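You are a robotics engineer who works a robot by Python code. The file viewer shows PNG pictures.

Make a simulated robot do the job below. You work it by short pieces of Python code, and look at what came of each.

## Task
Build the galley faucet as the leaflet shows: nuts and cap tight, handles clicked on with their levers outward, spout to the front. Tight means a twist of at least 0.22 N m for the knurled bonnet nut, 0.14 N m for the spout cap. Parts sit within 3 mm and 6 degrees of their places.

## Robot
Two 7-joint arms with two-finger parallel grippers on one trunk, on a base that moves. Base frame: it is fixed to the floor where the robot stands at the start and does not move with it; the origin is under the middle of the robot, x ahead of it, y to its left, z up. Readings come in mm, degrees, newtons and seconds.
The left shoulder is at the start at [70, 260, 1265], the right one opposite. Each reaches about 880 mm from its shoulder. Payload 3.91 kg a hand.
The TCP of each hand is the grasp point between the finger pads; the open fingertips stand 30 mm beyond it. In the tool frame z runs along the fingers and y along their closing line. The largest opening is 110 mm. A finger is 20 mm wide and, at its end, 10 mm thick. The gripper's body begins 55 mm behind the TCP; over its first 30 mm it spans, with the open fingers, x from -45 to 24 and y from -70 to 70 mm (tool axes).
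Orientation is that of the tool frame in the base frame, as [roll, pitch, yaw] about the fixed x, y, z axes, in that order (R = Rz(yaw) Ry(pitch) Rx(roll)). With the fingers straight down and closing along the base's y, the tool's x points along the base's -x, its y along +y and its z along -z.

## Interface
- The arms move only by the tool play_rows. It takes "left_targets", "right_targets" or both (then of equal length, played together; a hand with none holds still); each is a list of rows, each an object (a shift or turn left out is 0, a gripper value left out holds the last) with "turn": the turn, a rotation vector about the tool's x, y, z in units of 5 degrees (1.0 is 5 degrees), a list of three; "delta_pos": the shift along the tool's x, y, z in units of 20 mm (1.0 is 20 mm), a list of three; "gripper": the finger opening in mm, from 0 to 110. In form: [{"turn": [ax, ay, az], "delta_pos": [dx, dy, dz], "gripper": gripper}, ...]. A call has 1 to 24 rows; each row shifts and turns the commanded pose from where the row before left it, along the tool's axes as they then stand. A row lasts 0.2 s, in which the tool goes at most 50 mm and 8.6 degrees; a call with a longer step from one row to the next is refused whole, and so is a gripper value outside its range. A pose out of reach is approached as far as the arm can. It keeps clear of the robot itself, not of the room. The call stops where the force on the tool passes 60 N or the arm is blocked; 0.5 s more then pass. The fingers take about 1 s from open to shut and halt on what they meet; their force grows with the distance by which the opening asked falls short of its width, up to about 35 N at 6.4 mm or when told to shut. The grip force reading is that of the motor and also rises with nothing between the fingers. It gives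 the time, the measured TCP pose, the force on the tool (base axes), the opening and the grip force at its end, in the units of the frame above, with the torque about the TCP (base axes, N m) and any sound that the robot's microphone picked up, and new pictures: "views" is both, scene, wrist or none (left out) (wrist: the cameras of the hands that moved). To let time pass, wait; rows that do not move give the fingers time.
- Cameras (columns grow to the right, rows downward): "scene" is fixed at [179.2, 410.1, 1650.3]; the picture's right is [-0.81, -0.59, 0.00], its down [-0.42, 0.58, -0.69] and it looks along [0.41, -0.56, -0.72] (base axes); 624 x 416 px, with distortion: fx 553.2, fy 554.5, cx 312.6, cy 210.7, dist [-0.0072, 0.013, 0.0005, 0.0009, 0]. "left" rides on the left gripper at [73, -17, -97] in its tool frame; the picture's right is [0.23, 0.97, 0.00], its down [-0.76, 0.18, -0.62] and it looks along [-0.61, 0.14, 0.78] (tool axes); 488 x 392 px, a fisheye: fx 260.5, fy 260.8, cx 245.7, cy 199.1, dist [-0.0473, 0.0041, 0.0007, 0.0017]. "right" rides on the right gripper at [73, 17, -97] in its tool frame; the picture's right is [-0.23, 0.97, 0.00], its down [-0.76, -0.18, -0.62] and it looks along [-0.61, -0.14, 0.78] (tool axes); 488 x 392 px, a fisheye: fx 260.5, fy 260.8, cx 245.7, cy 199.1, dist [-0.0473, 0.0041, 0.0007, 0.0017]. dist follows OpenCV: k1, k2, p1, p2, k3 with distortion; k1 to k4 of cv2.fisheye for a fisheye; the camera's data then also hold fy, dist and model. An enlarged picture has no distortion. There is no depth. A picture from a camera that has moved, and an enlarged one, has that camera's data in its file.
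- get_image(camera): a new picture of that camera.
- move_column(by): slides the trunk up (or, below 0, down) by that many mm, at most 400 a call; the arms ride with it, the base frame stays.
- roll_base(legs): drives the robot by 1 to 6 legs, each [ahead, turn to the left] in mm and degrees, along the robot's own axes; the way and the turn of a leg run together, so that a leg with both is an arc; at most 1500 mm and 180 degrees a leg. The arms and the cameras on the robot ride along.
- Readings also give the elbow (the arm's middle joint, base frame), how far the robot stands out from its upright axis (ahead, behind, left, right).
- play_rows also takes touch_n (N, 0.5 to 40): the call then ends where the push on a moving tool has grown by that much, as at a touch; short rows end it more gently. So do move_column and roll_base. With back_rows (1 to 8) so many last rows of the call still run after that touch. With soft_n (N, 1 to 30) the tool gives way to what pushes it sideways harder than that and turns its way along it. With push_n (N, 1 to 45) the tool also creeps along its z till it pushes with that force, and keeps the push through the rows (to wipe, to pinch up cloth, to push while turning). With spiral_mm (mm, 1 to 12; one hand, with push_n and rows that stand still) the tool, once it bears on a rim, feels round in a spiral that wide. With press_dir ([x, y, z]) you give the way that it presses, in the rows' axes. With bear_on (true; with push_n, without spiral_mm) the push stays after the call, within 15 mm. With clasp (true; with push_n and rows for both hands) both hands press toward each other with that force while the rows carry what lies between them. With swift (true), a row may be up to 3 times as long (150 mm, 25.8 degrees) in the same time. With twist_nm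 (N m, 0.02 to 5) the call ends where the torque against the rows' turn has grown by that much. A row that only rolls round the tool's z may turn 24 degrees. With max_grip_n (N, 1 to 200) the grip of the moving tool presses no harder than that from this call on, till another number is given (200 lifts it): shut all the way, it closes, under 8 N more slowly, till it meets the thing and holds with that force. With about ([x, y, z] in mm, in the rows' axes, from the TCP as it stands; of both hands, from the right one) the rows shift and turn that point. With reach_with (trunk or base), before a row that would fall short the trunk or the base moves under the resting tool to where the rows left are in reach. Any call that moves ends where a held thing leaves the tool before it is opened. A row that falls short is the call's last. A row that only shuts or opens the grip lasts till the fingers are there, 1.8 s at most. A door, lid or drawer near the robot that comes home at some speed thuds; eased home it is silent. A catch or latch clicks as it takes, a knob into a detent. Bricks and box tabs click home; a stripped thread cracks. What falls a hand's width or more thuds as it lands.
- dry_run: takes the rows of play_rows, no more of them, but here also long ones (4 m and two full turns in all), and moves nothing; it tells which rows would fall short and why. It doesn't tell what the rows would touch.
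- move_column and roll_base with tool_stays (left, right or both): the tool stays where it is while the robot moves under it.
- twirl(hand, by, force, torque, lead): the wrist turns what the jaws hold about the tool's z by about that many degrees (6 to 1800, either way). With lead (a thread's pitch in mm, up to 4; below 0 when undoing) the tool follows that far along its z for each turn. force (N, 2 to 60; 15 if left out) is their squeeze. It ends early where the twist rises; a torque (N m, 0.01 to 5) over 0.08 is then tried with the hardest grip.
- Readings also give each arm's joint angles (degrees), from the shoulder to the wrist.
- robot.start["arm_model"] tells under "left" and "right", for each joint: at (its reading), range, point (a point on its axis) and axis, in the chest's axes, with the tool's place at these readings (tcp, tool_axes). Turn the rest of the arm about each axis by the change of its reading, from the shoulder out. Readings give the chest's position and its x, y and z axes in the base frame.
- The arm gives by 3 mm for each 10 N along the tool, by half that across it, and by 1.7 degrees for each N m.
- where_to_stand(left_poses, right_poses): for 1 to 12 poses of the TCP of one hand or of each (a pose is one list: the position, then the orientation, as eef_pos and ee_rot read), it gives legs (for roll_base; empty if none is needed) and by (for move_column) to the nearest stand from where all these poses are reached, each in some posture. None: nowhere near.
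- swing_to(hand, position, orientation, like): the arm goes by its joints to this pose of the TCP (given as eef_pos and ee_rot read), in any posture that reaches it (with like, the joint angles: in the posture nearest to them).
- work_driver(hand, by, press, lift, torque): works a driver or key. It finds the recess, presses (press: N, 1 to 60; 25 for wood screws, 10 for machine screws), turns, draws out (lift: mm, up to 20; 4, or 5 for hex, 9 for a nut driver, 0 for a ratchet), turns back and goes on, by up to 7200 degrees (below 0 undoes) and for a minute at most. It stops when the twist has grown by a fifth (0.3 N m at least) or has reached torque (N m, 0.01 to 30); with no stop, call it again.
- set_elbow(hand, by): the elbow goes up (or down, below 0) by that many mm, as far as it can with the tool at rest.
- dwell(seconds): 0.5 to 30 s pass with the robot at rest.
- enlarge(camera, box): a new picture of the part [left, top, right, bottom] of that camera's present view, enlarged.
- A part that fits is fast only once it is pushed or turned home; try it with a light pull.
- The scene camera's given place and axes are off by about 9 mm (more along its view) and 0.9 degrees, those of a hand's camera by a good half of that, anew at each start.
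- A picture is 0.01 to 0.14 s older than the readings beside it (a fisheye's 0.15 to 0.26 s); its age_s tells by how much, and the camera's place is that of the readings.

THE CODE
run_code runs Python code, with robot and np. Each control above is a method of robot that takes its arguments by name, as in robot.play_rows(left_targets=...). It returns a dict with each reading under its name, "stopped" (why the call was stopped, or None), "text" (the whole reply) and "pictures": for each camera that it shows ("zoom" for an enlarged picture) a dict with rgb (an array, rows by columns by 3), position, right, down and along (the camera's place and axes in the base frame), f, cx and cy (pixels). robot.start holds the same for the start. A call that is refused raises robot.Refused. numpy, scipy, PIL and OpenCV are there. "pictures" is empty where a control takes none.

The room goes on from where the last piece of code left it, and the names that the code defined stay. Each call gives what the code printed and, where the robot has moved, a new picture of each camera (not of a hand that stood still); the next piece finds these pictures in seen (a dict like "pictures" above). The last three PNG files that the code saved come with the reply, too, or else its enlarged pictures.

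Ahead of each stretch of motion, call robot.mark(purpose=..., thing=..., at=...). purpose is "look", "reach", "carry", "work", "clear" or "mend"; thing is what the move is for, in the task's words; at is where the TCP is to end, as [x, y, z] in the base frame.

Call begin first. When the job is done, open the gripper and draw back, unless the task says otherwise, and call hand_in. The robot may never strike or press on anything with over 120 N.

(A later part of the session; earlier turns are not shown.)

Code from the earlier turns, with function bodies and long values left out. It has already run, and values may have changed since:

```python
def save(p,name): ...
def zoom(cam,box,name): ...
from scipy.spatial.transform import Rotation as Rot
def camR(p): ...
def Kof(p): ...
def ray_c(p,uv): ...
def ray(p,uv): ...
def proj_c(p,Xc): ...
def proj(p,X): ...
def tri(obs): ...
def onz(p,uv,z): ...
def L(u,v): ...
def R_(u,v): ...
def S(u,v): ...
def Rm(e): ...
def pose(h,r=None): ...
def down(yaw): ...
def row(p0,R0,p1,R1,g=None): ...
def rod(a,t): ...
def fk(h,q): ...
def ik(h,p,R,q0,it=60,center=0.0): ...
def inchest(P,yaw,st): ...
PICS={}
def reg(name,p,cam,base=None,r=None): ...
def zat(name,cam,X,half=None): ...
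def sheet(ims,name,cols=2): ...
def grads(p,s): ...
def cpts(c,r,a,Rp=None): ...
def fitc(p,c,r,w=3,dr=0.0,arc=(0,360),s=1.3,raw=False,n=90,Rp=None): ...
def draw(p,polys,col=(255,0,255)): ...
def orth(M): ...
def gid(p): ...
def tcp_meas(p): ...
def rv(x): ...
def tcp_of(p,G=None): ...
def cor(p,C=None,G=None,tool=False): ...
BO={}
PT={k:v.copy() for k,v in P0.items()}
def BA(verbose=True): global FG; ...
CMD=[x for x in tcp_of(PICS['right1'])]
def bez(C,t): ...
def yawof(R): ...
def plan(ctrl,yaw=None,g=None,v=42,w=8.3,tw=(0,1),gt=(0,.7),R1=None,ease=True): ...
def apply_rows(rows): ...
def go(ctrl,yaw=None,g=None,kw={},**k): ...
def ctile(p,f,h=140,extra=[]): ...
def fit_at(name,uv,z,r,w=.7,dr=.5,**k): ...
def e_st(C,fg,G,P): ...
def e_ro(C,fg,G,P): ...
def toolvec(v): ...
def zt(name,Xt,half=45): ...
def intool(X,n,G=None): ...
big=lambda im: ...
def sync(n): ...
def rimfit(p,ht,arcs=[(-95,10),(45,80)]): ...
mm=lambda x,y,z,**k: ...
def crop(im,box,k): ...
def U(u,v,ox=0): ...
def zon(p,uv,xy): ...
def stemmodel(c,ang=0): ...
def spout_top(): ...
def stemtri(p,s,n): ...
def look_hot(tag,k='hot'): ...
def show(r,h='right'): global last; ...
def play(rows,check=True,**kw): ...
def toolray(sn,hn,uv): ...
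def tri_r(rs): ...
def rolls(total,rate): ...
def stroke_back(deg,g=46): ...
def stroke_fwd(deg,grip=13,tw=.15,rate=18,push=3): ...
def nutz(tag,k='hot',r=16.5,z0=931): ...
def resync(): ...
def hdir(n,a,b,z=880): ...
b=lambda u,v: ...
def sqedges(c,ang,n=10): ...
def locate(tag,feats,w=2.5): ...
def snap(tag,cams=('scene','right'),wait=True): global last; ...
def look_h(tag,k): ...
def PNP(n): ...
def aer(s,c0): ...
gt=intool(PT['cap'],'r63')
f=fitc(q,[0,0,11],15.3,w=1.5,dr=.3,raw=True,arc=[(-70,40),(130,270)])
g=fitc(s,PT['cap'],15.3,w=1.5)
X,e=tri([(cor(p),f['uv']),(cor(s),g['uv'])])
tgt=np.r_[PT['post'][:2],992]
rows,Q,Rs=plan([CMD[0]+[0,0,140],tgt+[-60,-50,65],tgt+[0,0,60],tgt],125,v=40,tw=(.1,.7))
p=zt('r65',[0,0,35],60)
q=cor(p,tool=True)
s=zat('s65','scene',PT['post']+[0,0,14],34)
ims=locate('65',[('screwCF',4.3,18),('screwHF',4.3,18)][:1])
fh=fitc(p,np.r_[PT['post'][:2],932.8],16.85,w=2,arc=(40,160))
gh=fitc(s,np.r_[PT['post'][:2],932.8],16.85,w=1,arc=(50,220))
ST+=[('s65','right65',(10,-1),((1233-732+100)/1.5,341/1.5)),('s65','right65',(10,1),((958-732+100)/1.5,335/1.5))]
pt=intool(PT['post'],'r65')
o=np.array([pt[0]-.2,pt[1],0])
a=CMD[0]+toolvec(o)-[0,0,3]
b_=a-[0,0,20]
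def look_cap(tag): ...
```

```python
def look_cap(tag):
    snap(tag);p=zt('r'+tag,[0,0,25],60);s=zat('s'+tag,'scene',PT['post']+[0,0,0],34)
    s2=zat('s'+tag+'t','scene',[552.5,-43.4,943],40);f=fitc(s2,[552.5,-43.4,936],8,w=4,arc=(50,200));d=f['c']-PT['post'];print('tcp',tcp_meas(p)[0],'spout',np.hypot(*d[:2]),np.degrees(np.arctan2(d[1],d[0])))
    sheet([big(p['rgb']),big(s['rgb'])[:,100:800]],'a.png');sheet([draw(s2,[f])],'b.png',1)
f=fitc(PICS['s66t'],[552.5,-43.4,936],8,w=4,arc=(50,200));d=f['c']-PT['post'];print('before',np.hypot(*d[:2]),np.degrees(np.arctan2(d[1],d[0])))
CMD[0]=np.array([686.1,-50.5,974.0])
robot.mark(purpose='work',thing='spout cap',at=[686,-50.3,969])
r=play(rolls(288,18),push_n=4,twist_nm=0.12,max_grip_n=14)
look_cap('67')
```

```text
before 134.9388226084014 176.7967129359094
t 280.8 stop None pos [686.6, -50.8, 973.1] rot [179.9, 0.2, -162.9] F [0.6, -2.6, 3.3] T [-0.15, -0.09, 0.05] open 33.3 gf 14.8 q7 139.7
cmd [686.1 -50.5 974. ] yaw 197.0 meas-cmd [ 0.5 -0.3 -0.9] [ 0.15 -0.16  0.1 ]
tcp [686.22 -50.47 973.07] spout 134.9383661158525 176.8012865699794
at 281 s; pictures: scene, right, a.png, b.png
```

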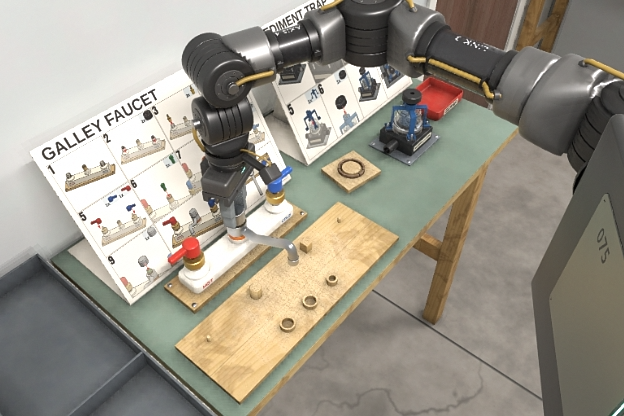

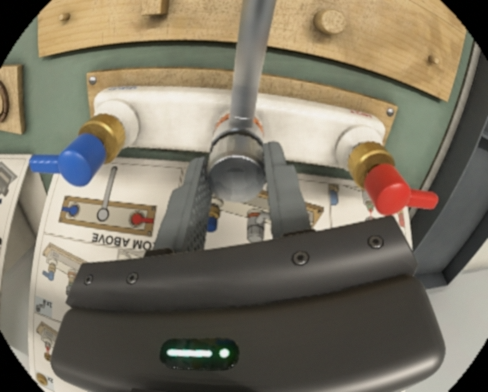

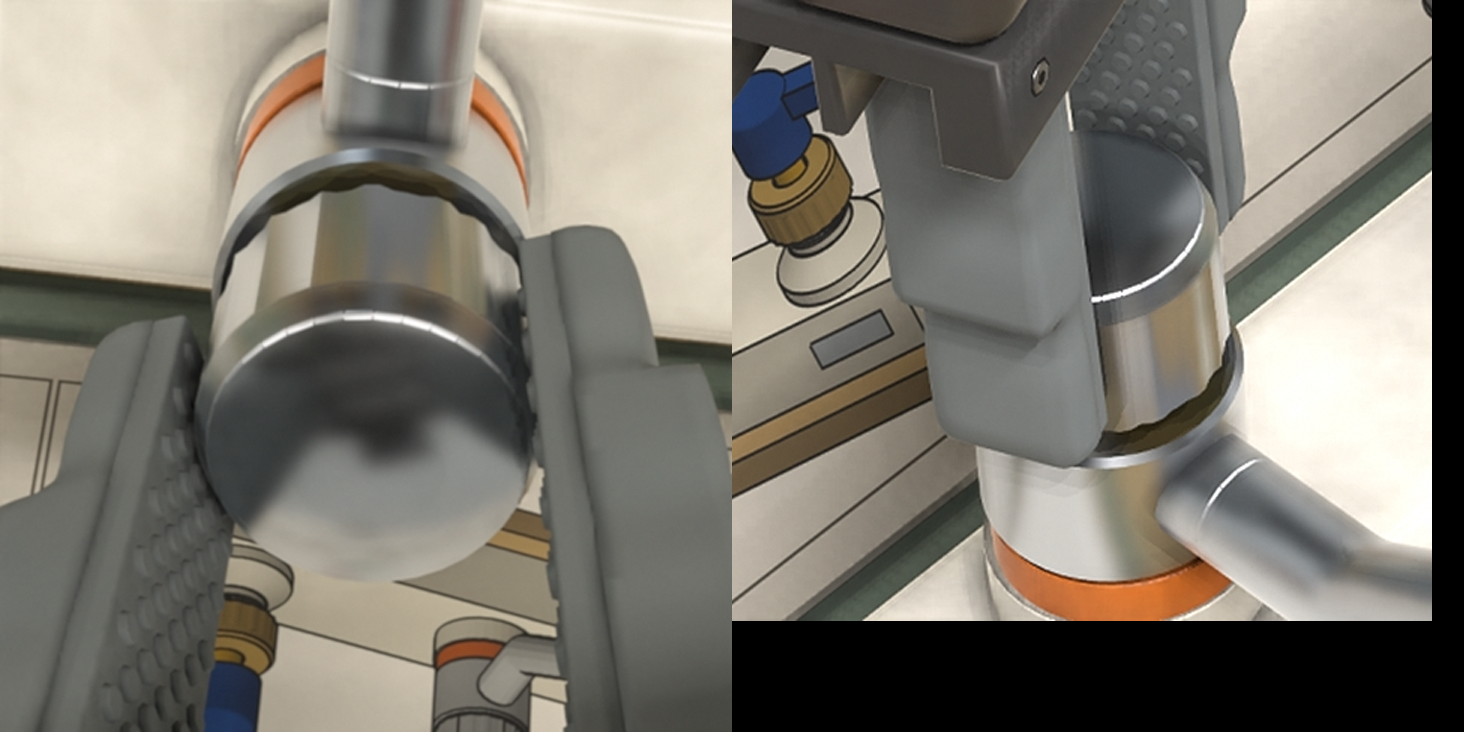

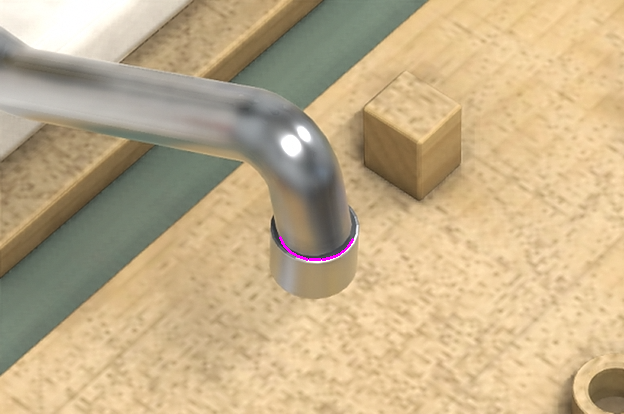

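```python
for i in range(2):
    r=stroke_back(290,44)
    r=stroke_fwd(290,grip=11,tw=.11,rate=17)
    if r['stopped']: break
look_cap('68')
```

```text
t 284.9 stop None pos [686.8, -50.5, 972.3] rot [-180.0, -0.1, 127.0] F [-0.3, 0.0, 0.4] T [0.01, 0.0, 0.02] open 44.4 gf 0.0 q7 -141.4
cmd [686.1 -50.5 974. ] yaw 127.0 meas-cmd [ 0.7  0.  -1.7] [ 0.08  0.06 -0.  ]
t 286.7 stop None pos [686.7, -50.7, 972.2] rot [-179.9, -0.1, 127.0] F [-1.9, -0.1, -0.3] T [0.04, 0.05, -0.05] open 33.0 gf 9.5 q7 -141.4
   right_mean force : [-0.21, -0.05, 0.18]
cmd [686.1 -50.5 974. ] yaw 127.0 meas-cmd [ 0.6 -0.2 -1.8] [0.02 0.14 0.  ]
t 291.0 stop None pos [686.7, -51.0, 970.5] rot [180.0, 0.0, -163.4] F [-1.1, 0.8, 2.1] T [0.03, 0.0, 0.03] open 32.7 gf 9.4 q7 140.0
cmd [686.1 -50.5 974. ] yaw 197.0 meas-cmd [ 0.6 -0.5 -3.5] [ 0.   0.  -0.4]
t 294.5 stop None pos [686.2, -50.4, 970.1] rot [179.9, 0.1, 127.1] F [-0.3, 0.6, -0.2] T [-0.02, 0.01, -0.02] open 43.9 gf 0.1 q7 -141.6
cmd [686.1 -50.5 974. ] yaw 127.0 meas-cmd [ 0.1  0.1 -3.9] [-0.02 -0.14  0.1 ]
t 295.9 stop None pos [687.4, -50.9, 969.0] rot [180.0, 0.1, 127.1] F [-0.1, -0.5, 1.1] T [-0.02, -0.01, -0.04] open 33.5 gf 9.6 q7 -141.7
   right_mean force : [0.01, -0.1, 0.15]
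cmd [686.1 -50.5 974. ] yaw 127.0 meas-cmd [ 1.3 -0.4 -5. ] [-0.08 -0.06  0.1 ]
t 300.1 stop None pos [686.2, -51.8, 967.9] rot [-180.0, 0.0, -163.0] F [-0.8, -0.5, 3.8] T [-0.01, 0.0, 0.03] open 33.5 gf 9.9 q7 139.6
cmd [686.1 -50.5 974. ] yaw 197.0 meas-cmd [ 0.1 -1.3 -6.1] [-0.  0. -0.]
tcp [685.85 -50.93 967.43] spout 134.93558394353792 176.7997597033229
at 301 s; pictures: scene, right, a.png, b.png
```

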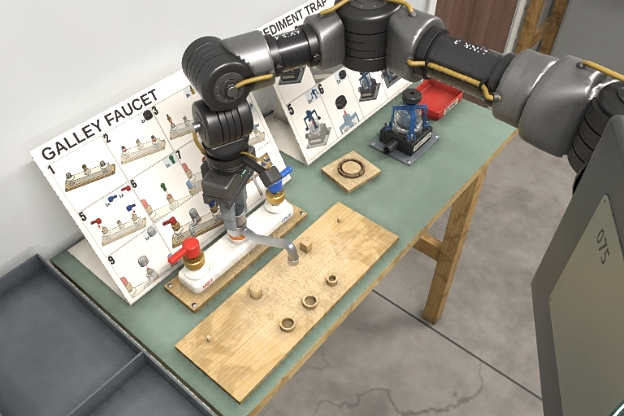

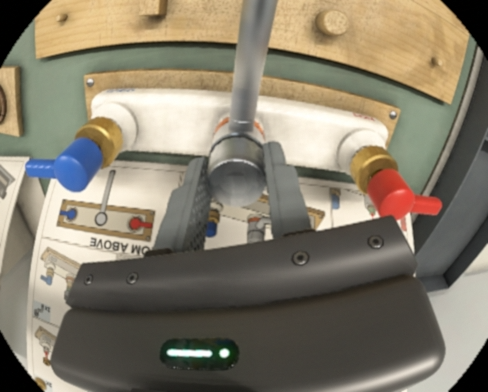

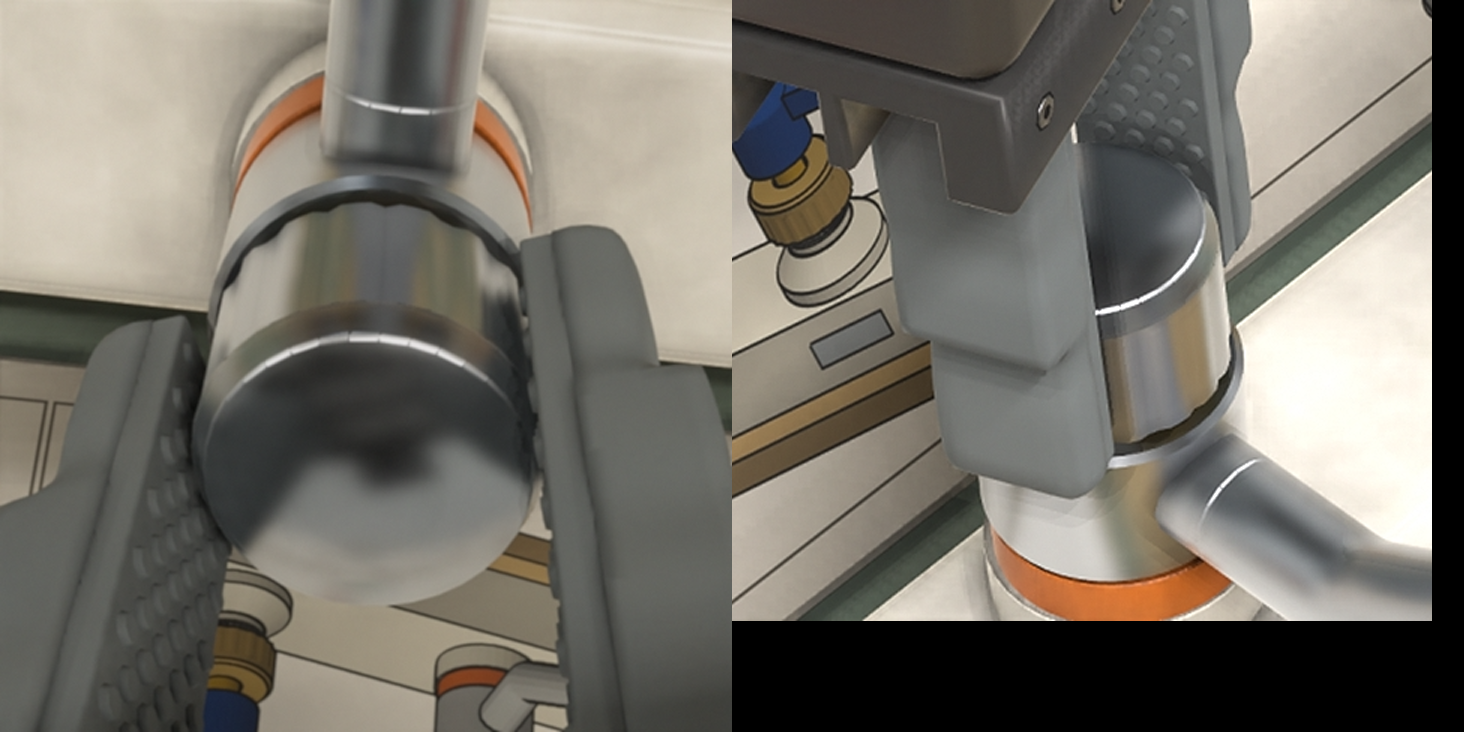

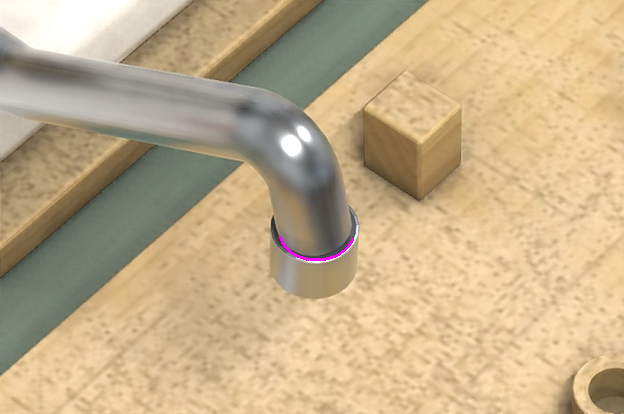

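```python
rows=rolls(-290,23.5);rows=[mm(0,0,-2.5,gripper=44)]+rows
r=play(rows,check=False)
r=stroke_fwd(290,grip=11,tw=.11,rate=15)
look_cap('69')
```

```text
t 304.0 stop None pos [687.0, -49.1, 969.4] rot [-180.0, -0.1, 127.1] F [0.1, -0.7, -0.1] T [0.03, 0.01, 0.01] open 44.5 gf 0.0 q7 -141.7
cmd [686.1 -50.5 976.5] yaw 127.0 meas-cmd [ 0.9  1.4 -7.1] [0.08 0.06 0.1 ]
t 305.6 stop None pos [687.0, -49.1, 969.1] rot [-179.9, -0.1, 127.1] F [-0.8, 0.1, -0.4] T [0.01, 0.02, 0.0] open 33.6 gf 9.4 q7 -141.8
   right_mean force : [-0.12, -0.12, 0.16]
cmd [686.1 -50.5 976.5] yaw 127.0 meas-cmd [ 0.9  1.4 -7.4] [0.02 0.14 0.1 ]
t 309.3 stop stopped in row 17 (right hand): the torque grew by the amount asked; the commanded pose is now the measured one pos [686.7, -49.2, 967.8] rot [-179.8, 0.2, -78.9] F [-0.1, 2.7, -0.1] T [0.04, 0.05, 0.06] open 32.8 gf 9.9 q7 56.2
cmd [686.1 -50.5 976.5] yaw 197.0 meas-cmd [ 0.6  1.3 -8.7] [ 0.08 -0.3  84.1 ]
tcp [686.25 -48.29 967.09] spout 133.60025264062452 175.94112573363822
at 310 s; pictures: scene, right, a.png, b.png
```

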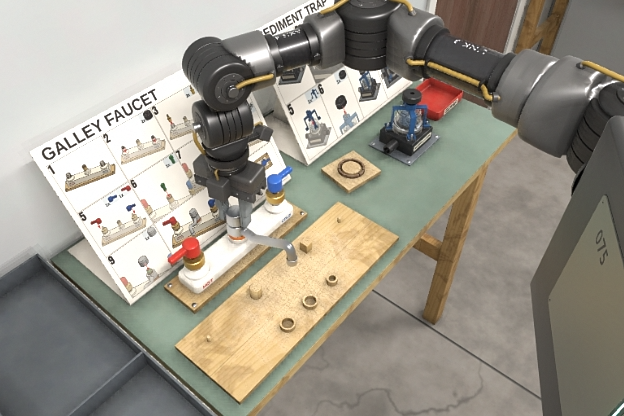

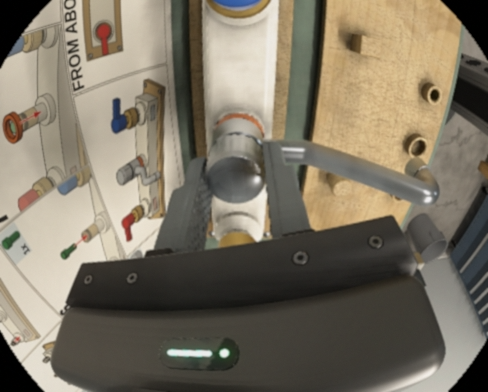

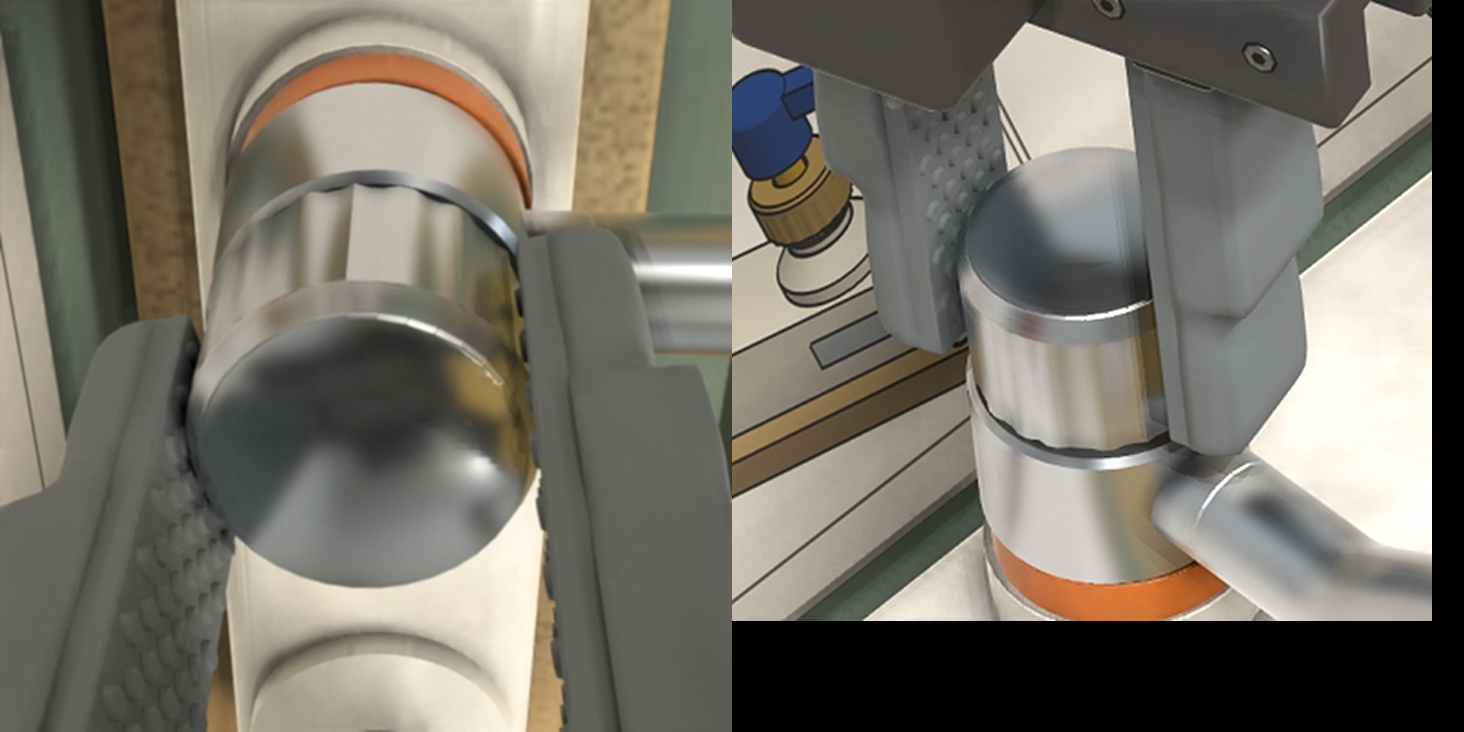

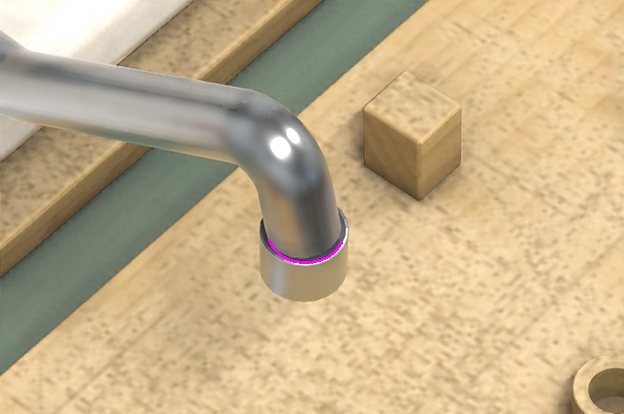

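```python
resync()
r=play([{'gripper':0}],check=False,max_grip_n=24)
r=play([{'turn':[0,0,a/5]} for a in [2,2,2,2,2]],check=False,twist_nm=.26)
look_cap('70')
```

```text
t 310.4 stop None pos [686.7, -49.2, 967.8] rot [-179.8, 0.2, -78.7] F [-0.6, 2.9, -0.1] T [-0.05, -0.05, 0.04] open 32.4 gf 24.1 q7 56.1
   right_mean force : [-0.94, 3.01, 0.6]
cmd [686.7 -49.2 967.8] yaw -78.8 meas-cmd [0. 0. 0.] [ 0.24 -0.16  0.1 ]
t 311.8 stop None pos [686.9, -49.2, 967.7] rot [-179.7, 0.4, -88.6] F [0.5, 2.9, -0.7] T [-0.01, -0.06, 0.18] open 32.5 gf 20.9 q7 67.1
cmd [686.7 -49.2 967.8] yaw -88.8 meas-cmd [ 0.2  0.  -0.1] [ 0.41 -0.29  0.2 ]
tcp [686.7  -48.64 967.35] spout 134.28461520402684 174.03360220795855
at 312 s; pictures: scene, right, a.png, b.png
```

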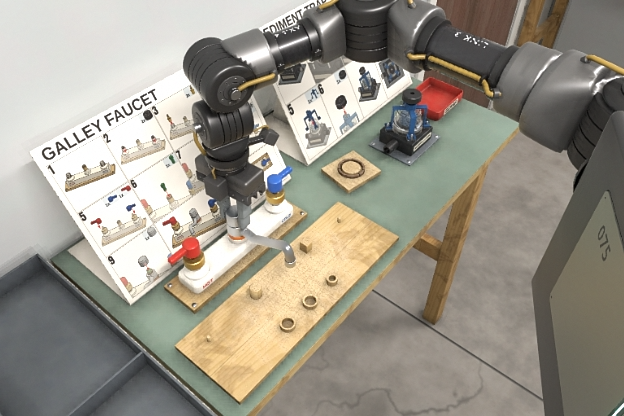

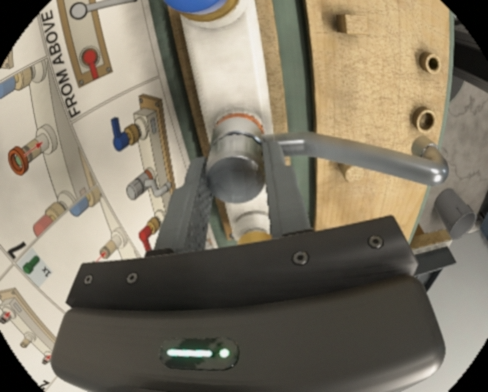

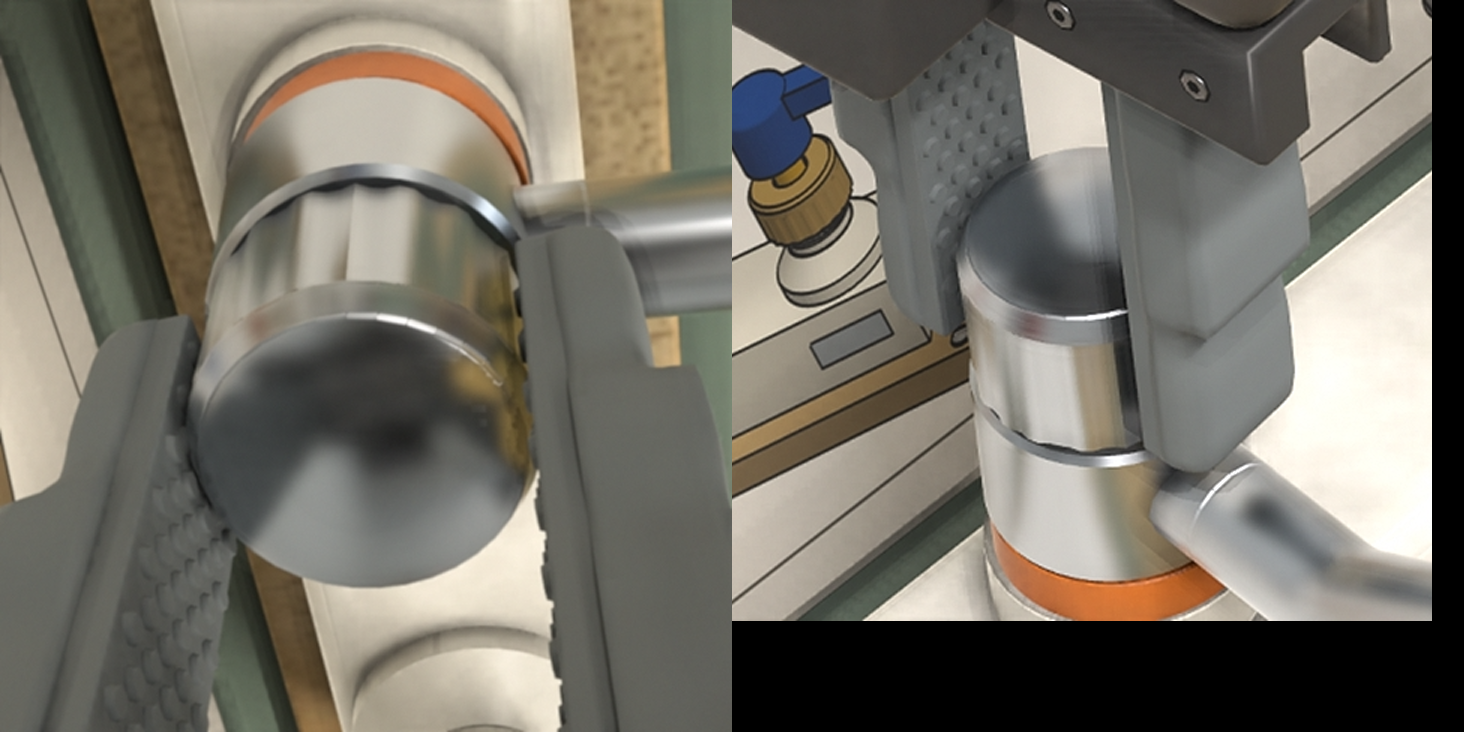

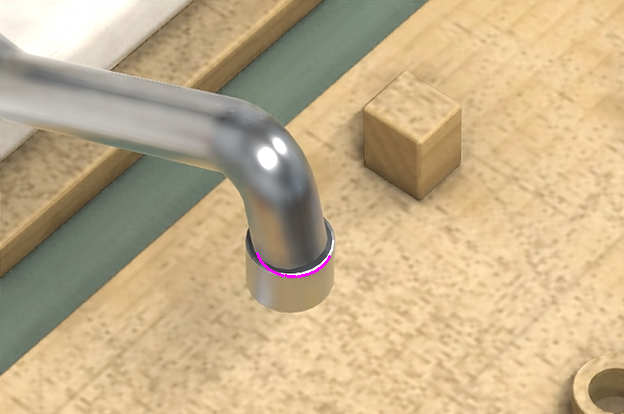

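```python
r=play([{'turn':[0,0,a/5]} for a in [2,2,2,2,2]],check=False,twist_nm=.3)
look_cap('71')
```

```text
t 313.5 stop None pos [687.1, -49.1, 967.7] rot [-179.6, 0.1, -98.1] F [0.2, 2.6, -0.5] T [-0.07, 0.0, 0.24] open 32.5 gf 21.2 q7 78.3
cmd [686.7 -49.2 967.8] yaw -98.8 meas-cmd [ 0.4  0.1 -0.1] [ 0.04 -0.41  0.7 ]
tcp [686.21 -48.5  967.22] spout 136.0385372216878 175.14434808982975
at 314 s; pictures: scene, right, a.png, b.png
```

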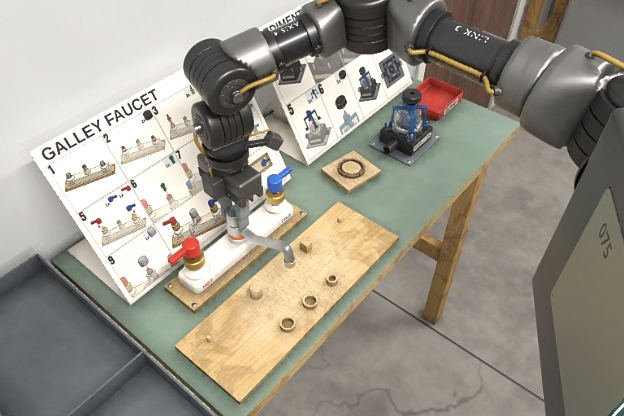

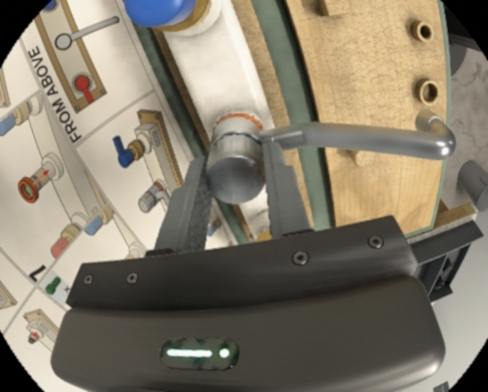

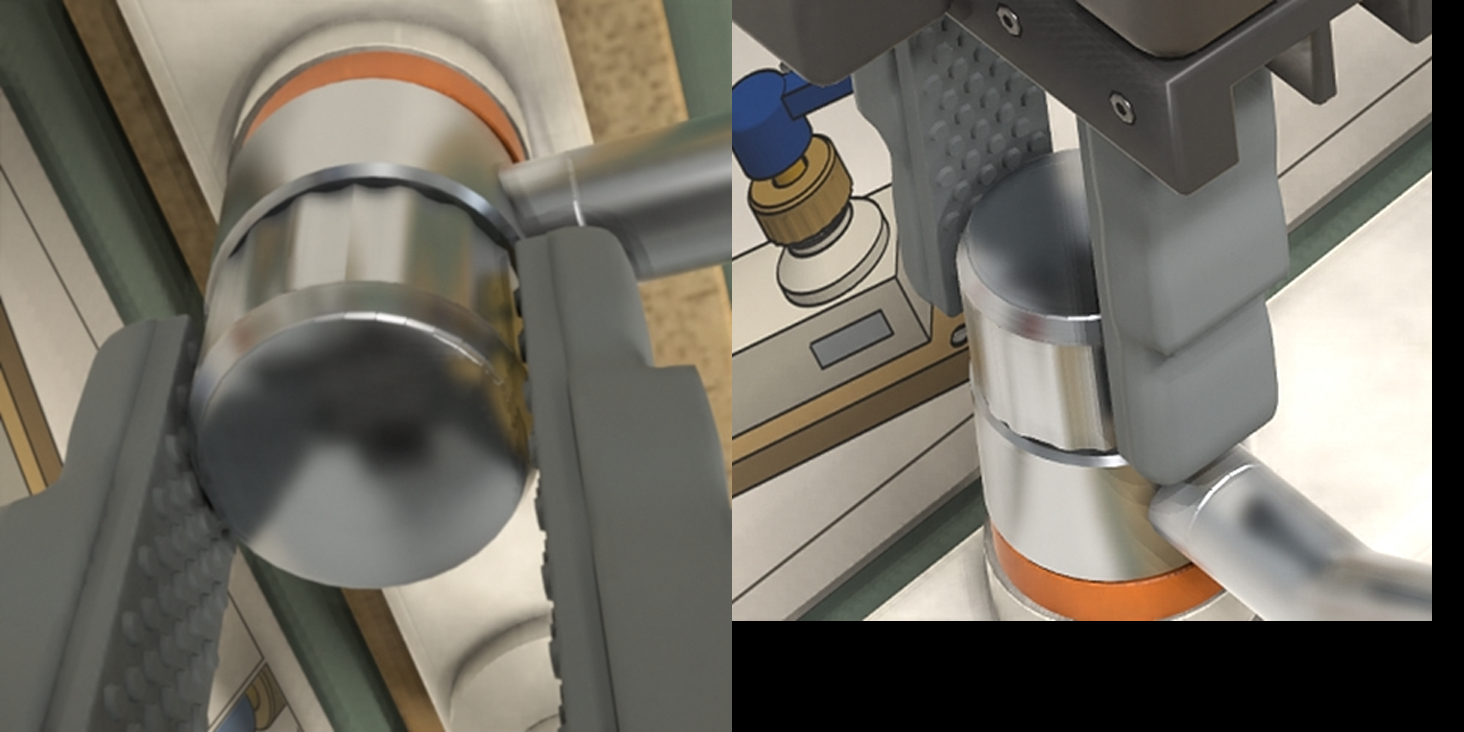

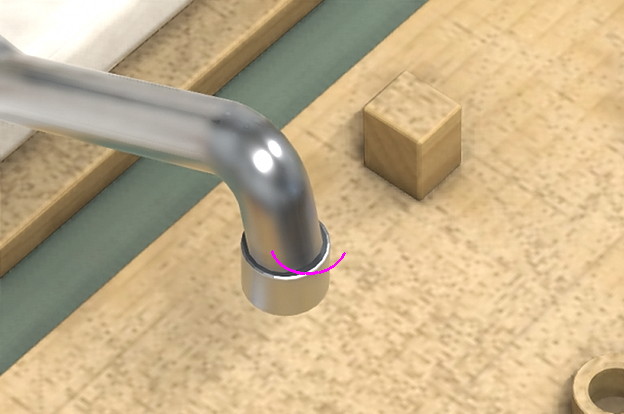

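```python
r=play([{'turn':[0,0,a/5]} for a in [1.75]*4],check=False,twist_nm=.3)
print([l for l in r['text'].split('\n') if not l.startswith(('left_','right_','chest','trunk','robot','stands'))])
def spout(tag,c0=(553,-36,936)):
    s2=zat('s'+tag+'t','scene',[552.5,-43.4,943],40);f=fitc(s2,c0,8,w=4,arc=(50,200));d=f['c']-PT['post'];print('spout',f['c'],np.hypot(*d[:2]),np.degrees(np.arctan2(d[1],d[0])));return draw(s2,[f])
snap('72');im=spout('72')
pt_=zat('r72t','right',[553,-36,945],40)
sheet([im,pt_],'a.png')
```

```text
t 315.0 stop None pos [687.2, -49.6, 967.6] rot [-179.7, 0.3, -104.6] F [0.8, 2.6, -0.8] T [0.03, 0.0, 0.46] open 32.8 gf 20.7 q7 86.3
cmd [686.7 -49.2 967.8] yaw -105.8 meas-cmd [ 0.5 -0.4 -0.2] [ 0.21 -0.37  1.2 ]
['clock: 315.0', "right joints allow a turn about the tool's z of: [90.0, -270.0]"]
spout [553.73 -34.56 936.  ] 133.20245393713478 173.22332527949604
at 315 s; pictures: scene, right, a.png
```

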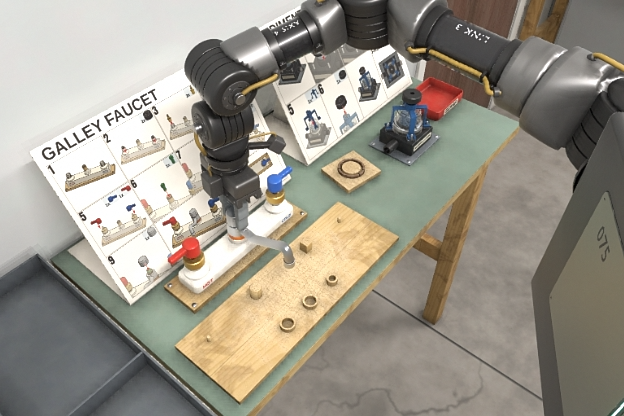

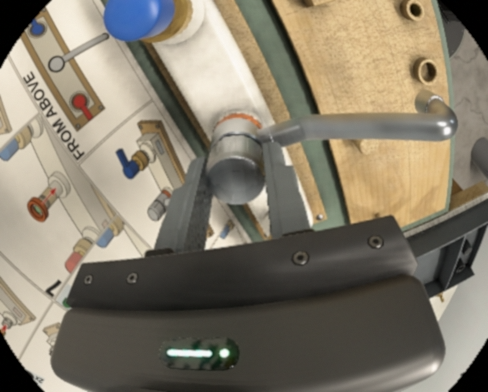

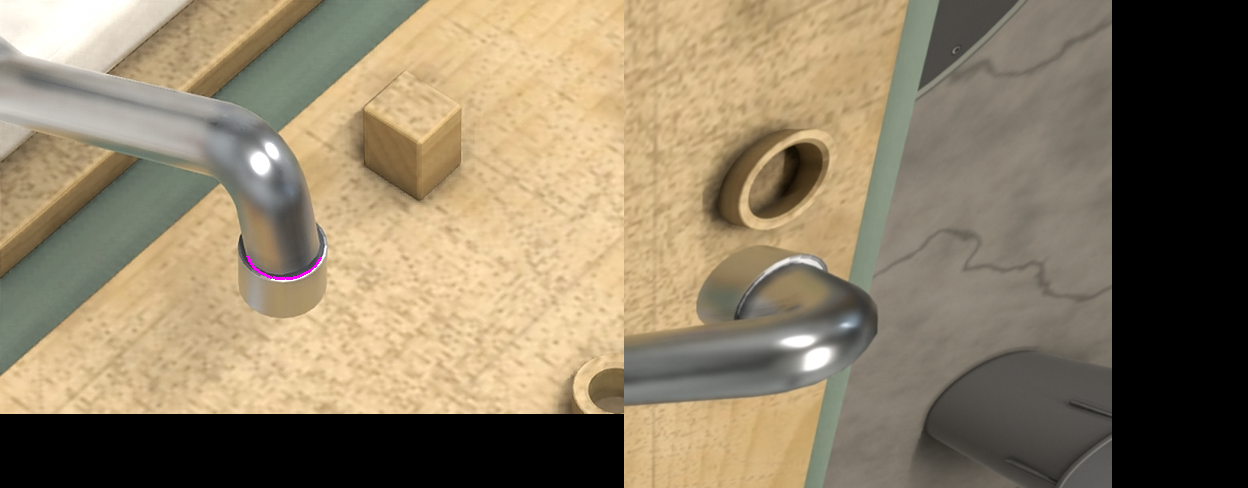

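```python
X,e=tri([(cor(PICS['s72t']),(258,158)),(cor(pt_),(196,345))]);d=X-PT['post'];print('bend',X,e,np.hypot(*d[:2]),np.degrees(np.arctan2(d[1],d[0])))
def spout_dir(sn,c0):
    s2=PICS[sn];f=fitc(s2,c0,8,w=4,arc=(50,200));o,dd=ray(cor(s2),f['uv']);ts=np.linspace(800,1100,30001);P=o+ts[:,None]*dd
    i=np.argmin(np.abs(np.hypot(*(P-PT['post'])[:,:2].T)-134.4)+1e3*(np.abs(P[:,2]-936)>12));v=P[i]-PT['post'];return P[i],np.degrees(np.arctan2(v[1],v[0]))
print(spout_dir('s72t',(553,-36,936)),spout_dir('s66t',(552.5,-43.4,936)))
fr=np.radians(176.48);u_=np.array([np.cos(fr),np.sin(fr),0])
tgt=PT['post']+122*u_;tgt[2]=982
CMD[0]=np.array([686.6,-49.0,967.6]);CMD[1]=Rot.from_rotvec(np.radians([.2,-.3,0]))*down(-105.6)
rows,Q,Rs=plan([CMD[0]+[0,0,85],tgt+[30,0,75],tgt+[0,0,75],tgt],-3.5,v=30,w=8.5,tw=(.05,.8));print(Q,[round(yawof(x)) for x in Rs])
print(robot.dry_run(right_targets=rows)['text'])
```

```text
bend [559.98 -33.45 962.57] [0.76 0.76] 127.14256025533835 172.39661166517425
(array([552.69, -33.24, 938.14]), np.float64(172.7180807931087)) (array([551.78, -43.31, 935.13]), np.float64(177.0290155175134))
[[ 686.41  -48.99  973.85]
 [ 684.76  -48.88  986.23]
 [ 680.76  -48.62  999.37]
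 [ 674.35  -48.21 1011.5 ]
 [ 665.69  -47.67 1022.14]
 [ 655.18  -47.03 1030.96]
 [ 643.3   -46.33 1037.83]
 [ 630.46  -45.61 1042.67]
 [ 617.01  -44.89 1045.34]
 [ 603.3   -44.21 1045.45]
 [ 590.    -43.61 1042.2 ]
 [ 578.6   -43.16 1034.67]
 [ 570.85  -42.91 1023.4 ]
 [ 566.65  -42.82 1010.34]
 [ 564.76  -42.79  996.72]
 [ 564.29  -42.78  986.91]
 [ 564.23  -42.78  982.  ]] [-104, -96, -88, -80, -72, -64, -56, -48, -40, -32, -24, -16, -8, -4, -4, -4, -4]
every row is in reach
at 315 s; pictures: scene
```

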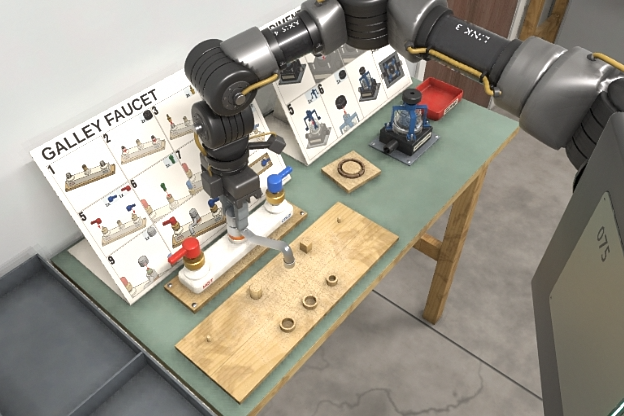

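```python
robot.mark(purpose='clear',thing='spout cap',at=(CMD[0]+[0,0,40]).tolist())
r=play([{'gripper':50}],check=False)
snap('73',wait=False);c0=zat('s73cap','scene',PT['post']+[0,0,0],24)
robot.mark(purpose='mend',thing='spout',at=tgt.tolist())
r=play(rows)
snap('74');p=zt('r74',[25,0,25],95);s=zat('s74','scene',[560,-38,955],45);c1=zat('s74cap','scene',PT['post']+[0,0,0],24)
ims=locate('74',[('screwHF',4.3,18),('screwCF',4.3,18)]);PNP('r74');print(intool(PT['post']+122*u_,'r74'))
sheet([p,s,c0,c1],'a.png');sheet(ims,'b.png')
```

```text
t 316.7 stop None pos [686.3, -50.1, 966.4] rot [-179.8, 0.2, -106.1] F [-0.4, 0.1, -0.2] T [-0.01, 0.0, 0.0] open 50.3 gf 0.1 q7 87.5
   right_mean force : [0.43, 0.65, -0.27]
cmd [686.6 -49.  967.6] yaw -105.6 meas-cmd [-0.3 -1.1 -1.2] [-0.06  0.05 -0.5 ]
t 320.4 stop None pos [563.8, -43.2, 981.8] rot [179.8, 0.1, -3.8] F [0.4, 0.5, 0.3] T [0.05, 0.02, 0.0] open 50.3 gf 0.1 q7 13.2
cmd [564.23 -42.78 982.  ] yaw -3.5 meas-cmd [-0.43 -0.42 -0.2 ] [-0.19  0.11 -0.3 ]
screwHF [ 0.12 -0.01  0.  ]
screwCF [0.13 0.04 0.  ]
pnp [563.16 -42.73 981.57] res [-0.    0.02  0.02  0.02]
[ 1.13 -0.08 38.28]
at 321 s; pictures: scene, right, a.png, b.png
```

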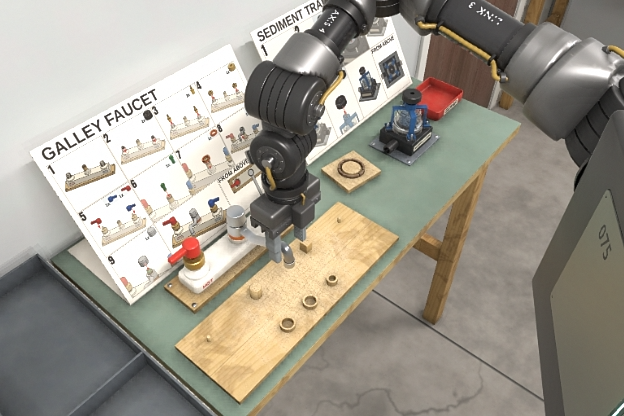

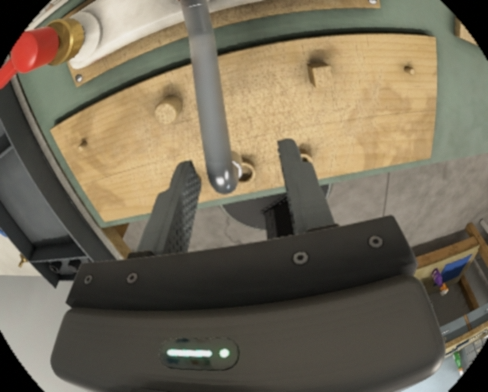

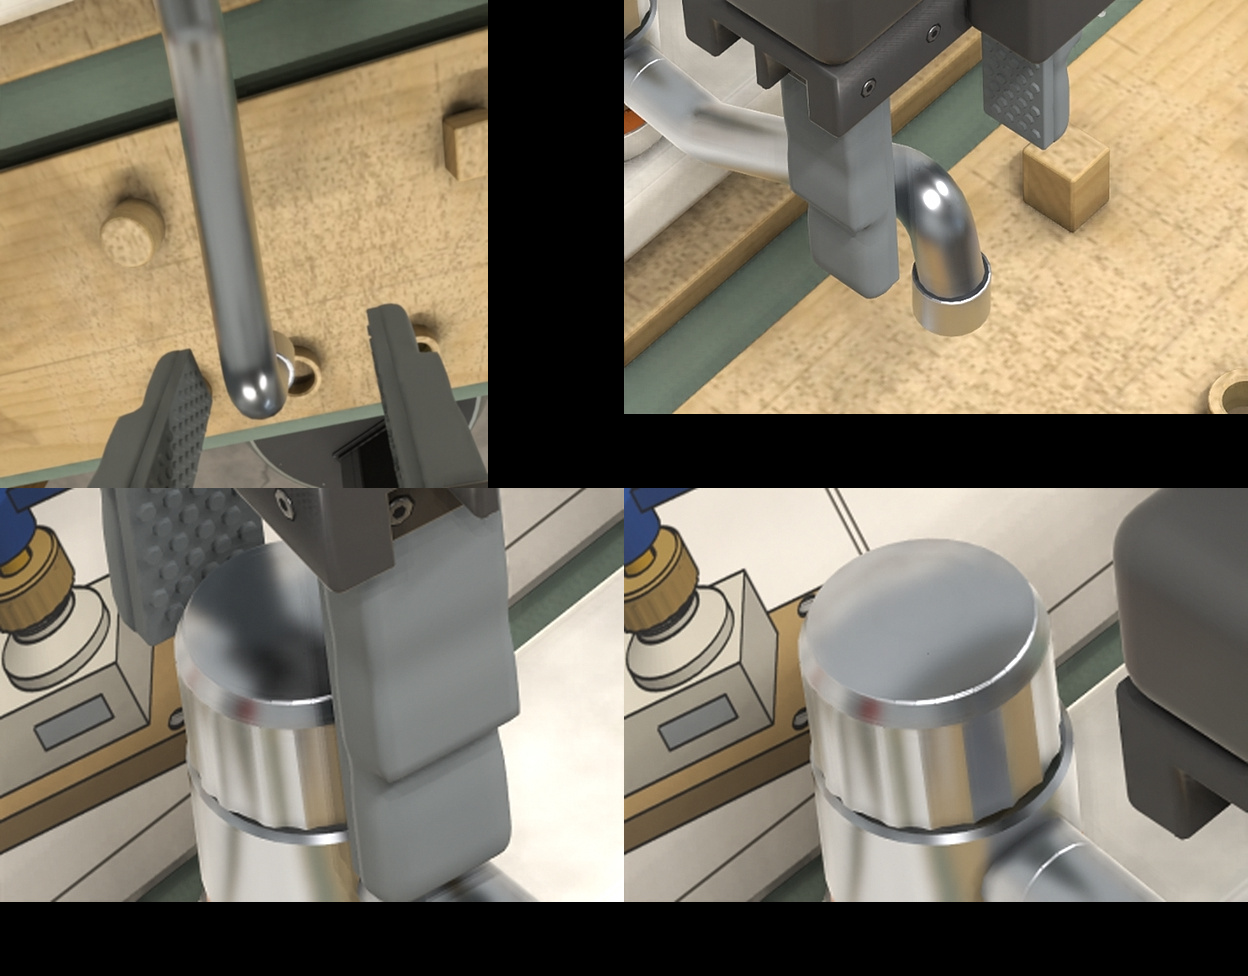

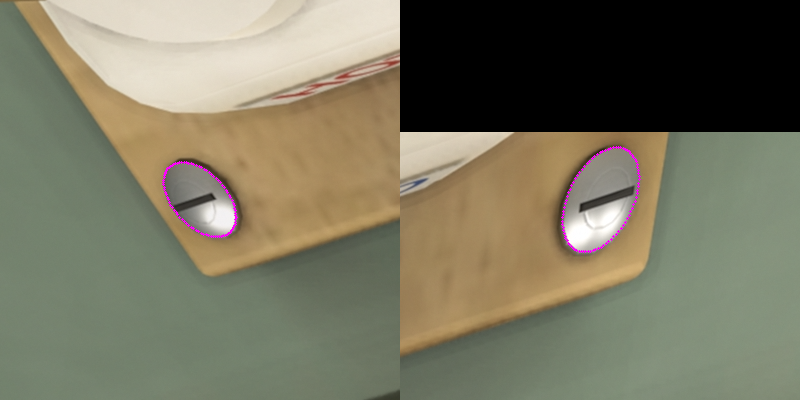

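```python
print(CMD[0], CMD[1])
r=robot.get_image(camera='right')
print(r['text'][:1500])
from PIL import Image
Image.fromarray(r['pictures']['right']['rgb']).save('a.png')
r=robot.get_image(camera='scene')
Image.fromarray(r['pictures']['scene']['rgb']).save('b.png')
```

```text
[564.23 -42.78 982.  ] Rotation.from_matrix(array([[ 1.  , -0.06, -0.  ],
                            [-0.06, -1.  , -0.  ],
                            [ 0.  ,  0.  , -1.  ]]))
taken
at 321 s; pictures: a.png, b.png
```

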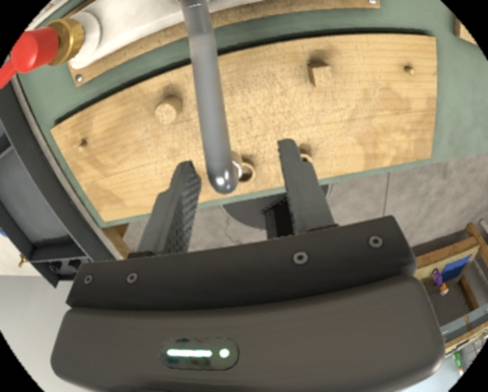

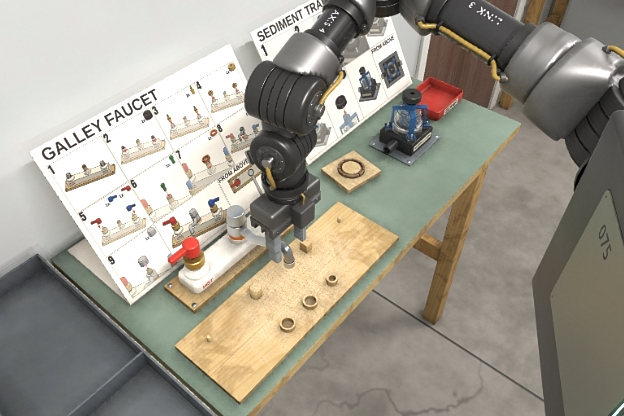

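```python
robot.mark(purpose='mend',thing='spout',at=[float(x) for x in CMD[0]])
r=play([{'gripper':0}],check=False,max_grip_n=10)
snap('75')
a=spout('75',(552.5,-43,936))
print(spout_dir('s75t',(552.5,-43,936)))
c=zat('s75cap','scene',PT['post'],24)
sheet([a,Image.fromarray(PICS['s74cap']['rgb']),Image.fromarray(c['rgb'])],'a.png',2)
```

```text
t 323.9 stop None pos [564.0, -42.9, 981.9] rot [179.8, 0.4, -4.0] F [0.2, 0.6, 0.5] T [-0.01, 0.09, 0.02] open 15.5 gf 9.8 q7 13.1
   right_mean force : [0.15, 0.03, 0.14]
cmd [564.23 -42.78 982.  ] yaw -3.5 meas-cmd [-0.23 -0.12 -0.1 ] [-0.17  0.41 -0.5 ]
spout [553.34 -44.59 936.  ] 132.7851405667992 177.54884578721013
(array([551.82, -42.66, 939.07]), np.float64(176.7517528617646))
at 324 s; pictures: scene, right, a.png
```

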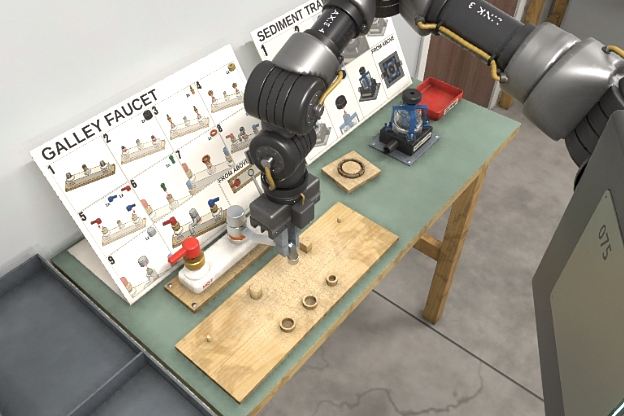

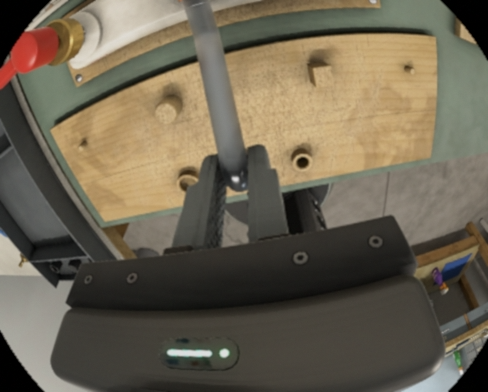

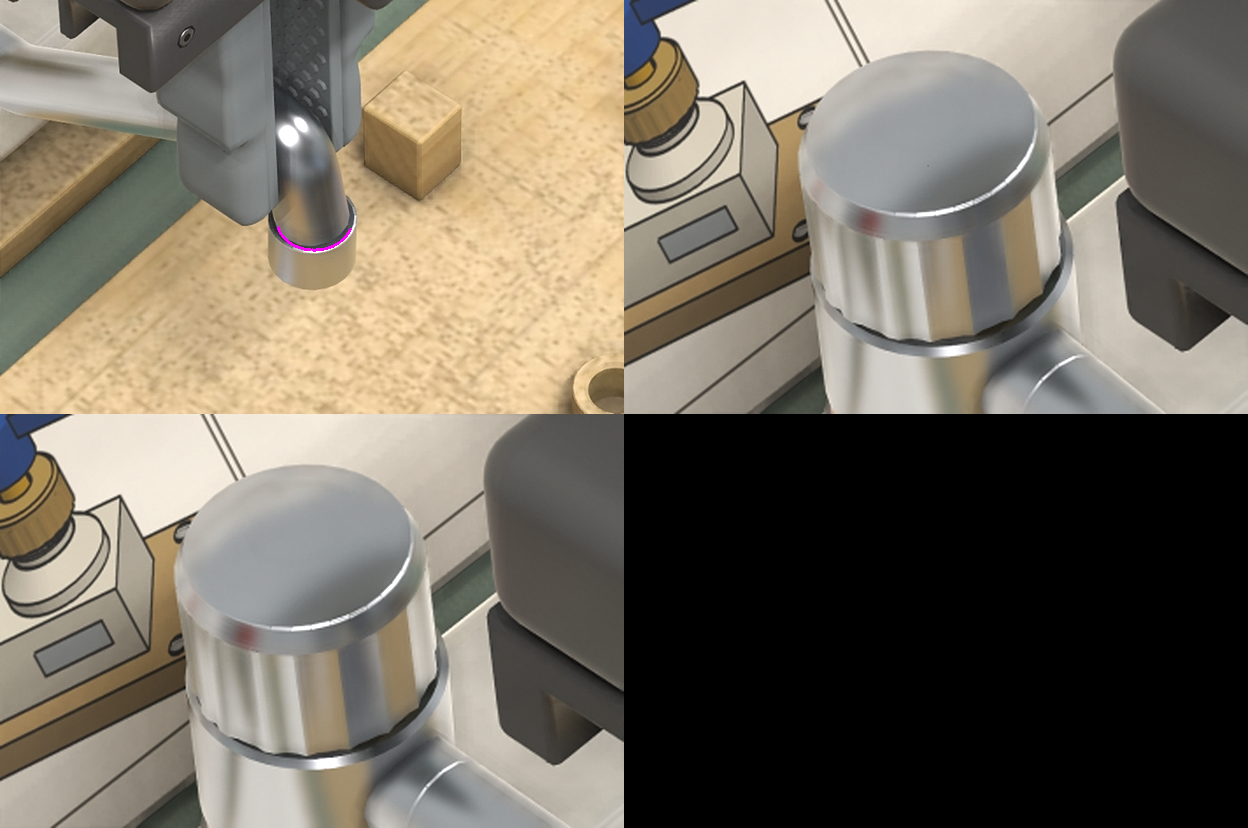

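```python
import cv2
A=PICS['s74cap']['rgb'].astype(np.float32).mean(2);B=PICS['s75cap']['rgb'].astype(np.float32).mean(2)
sh,resp=cv2.phaseCorrelate(A[250:345,230:410].copy(),B[250:345,230:410].copy());print('flute shift px',sh,resp)
```

```text
flute shift px (-0.10652501965763861, -0.6579143027966126) 0.937285488181644
at 324 s; pictures: none, as the robot has not moved
```

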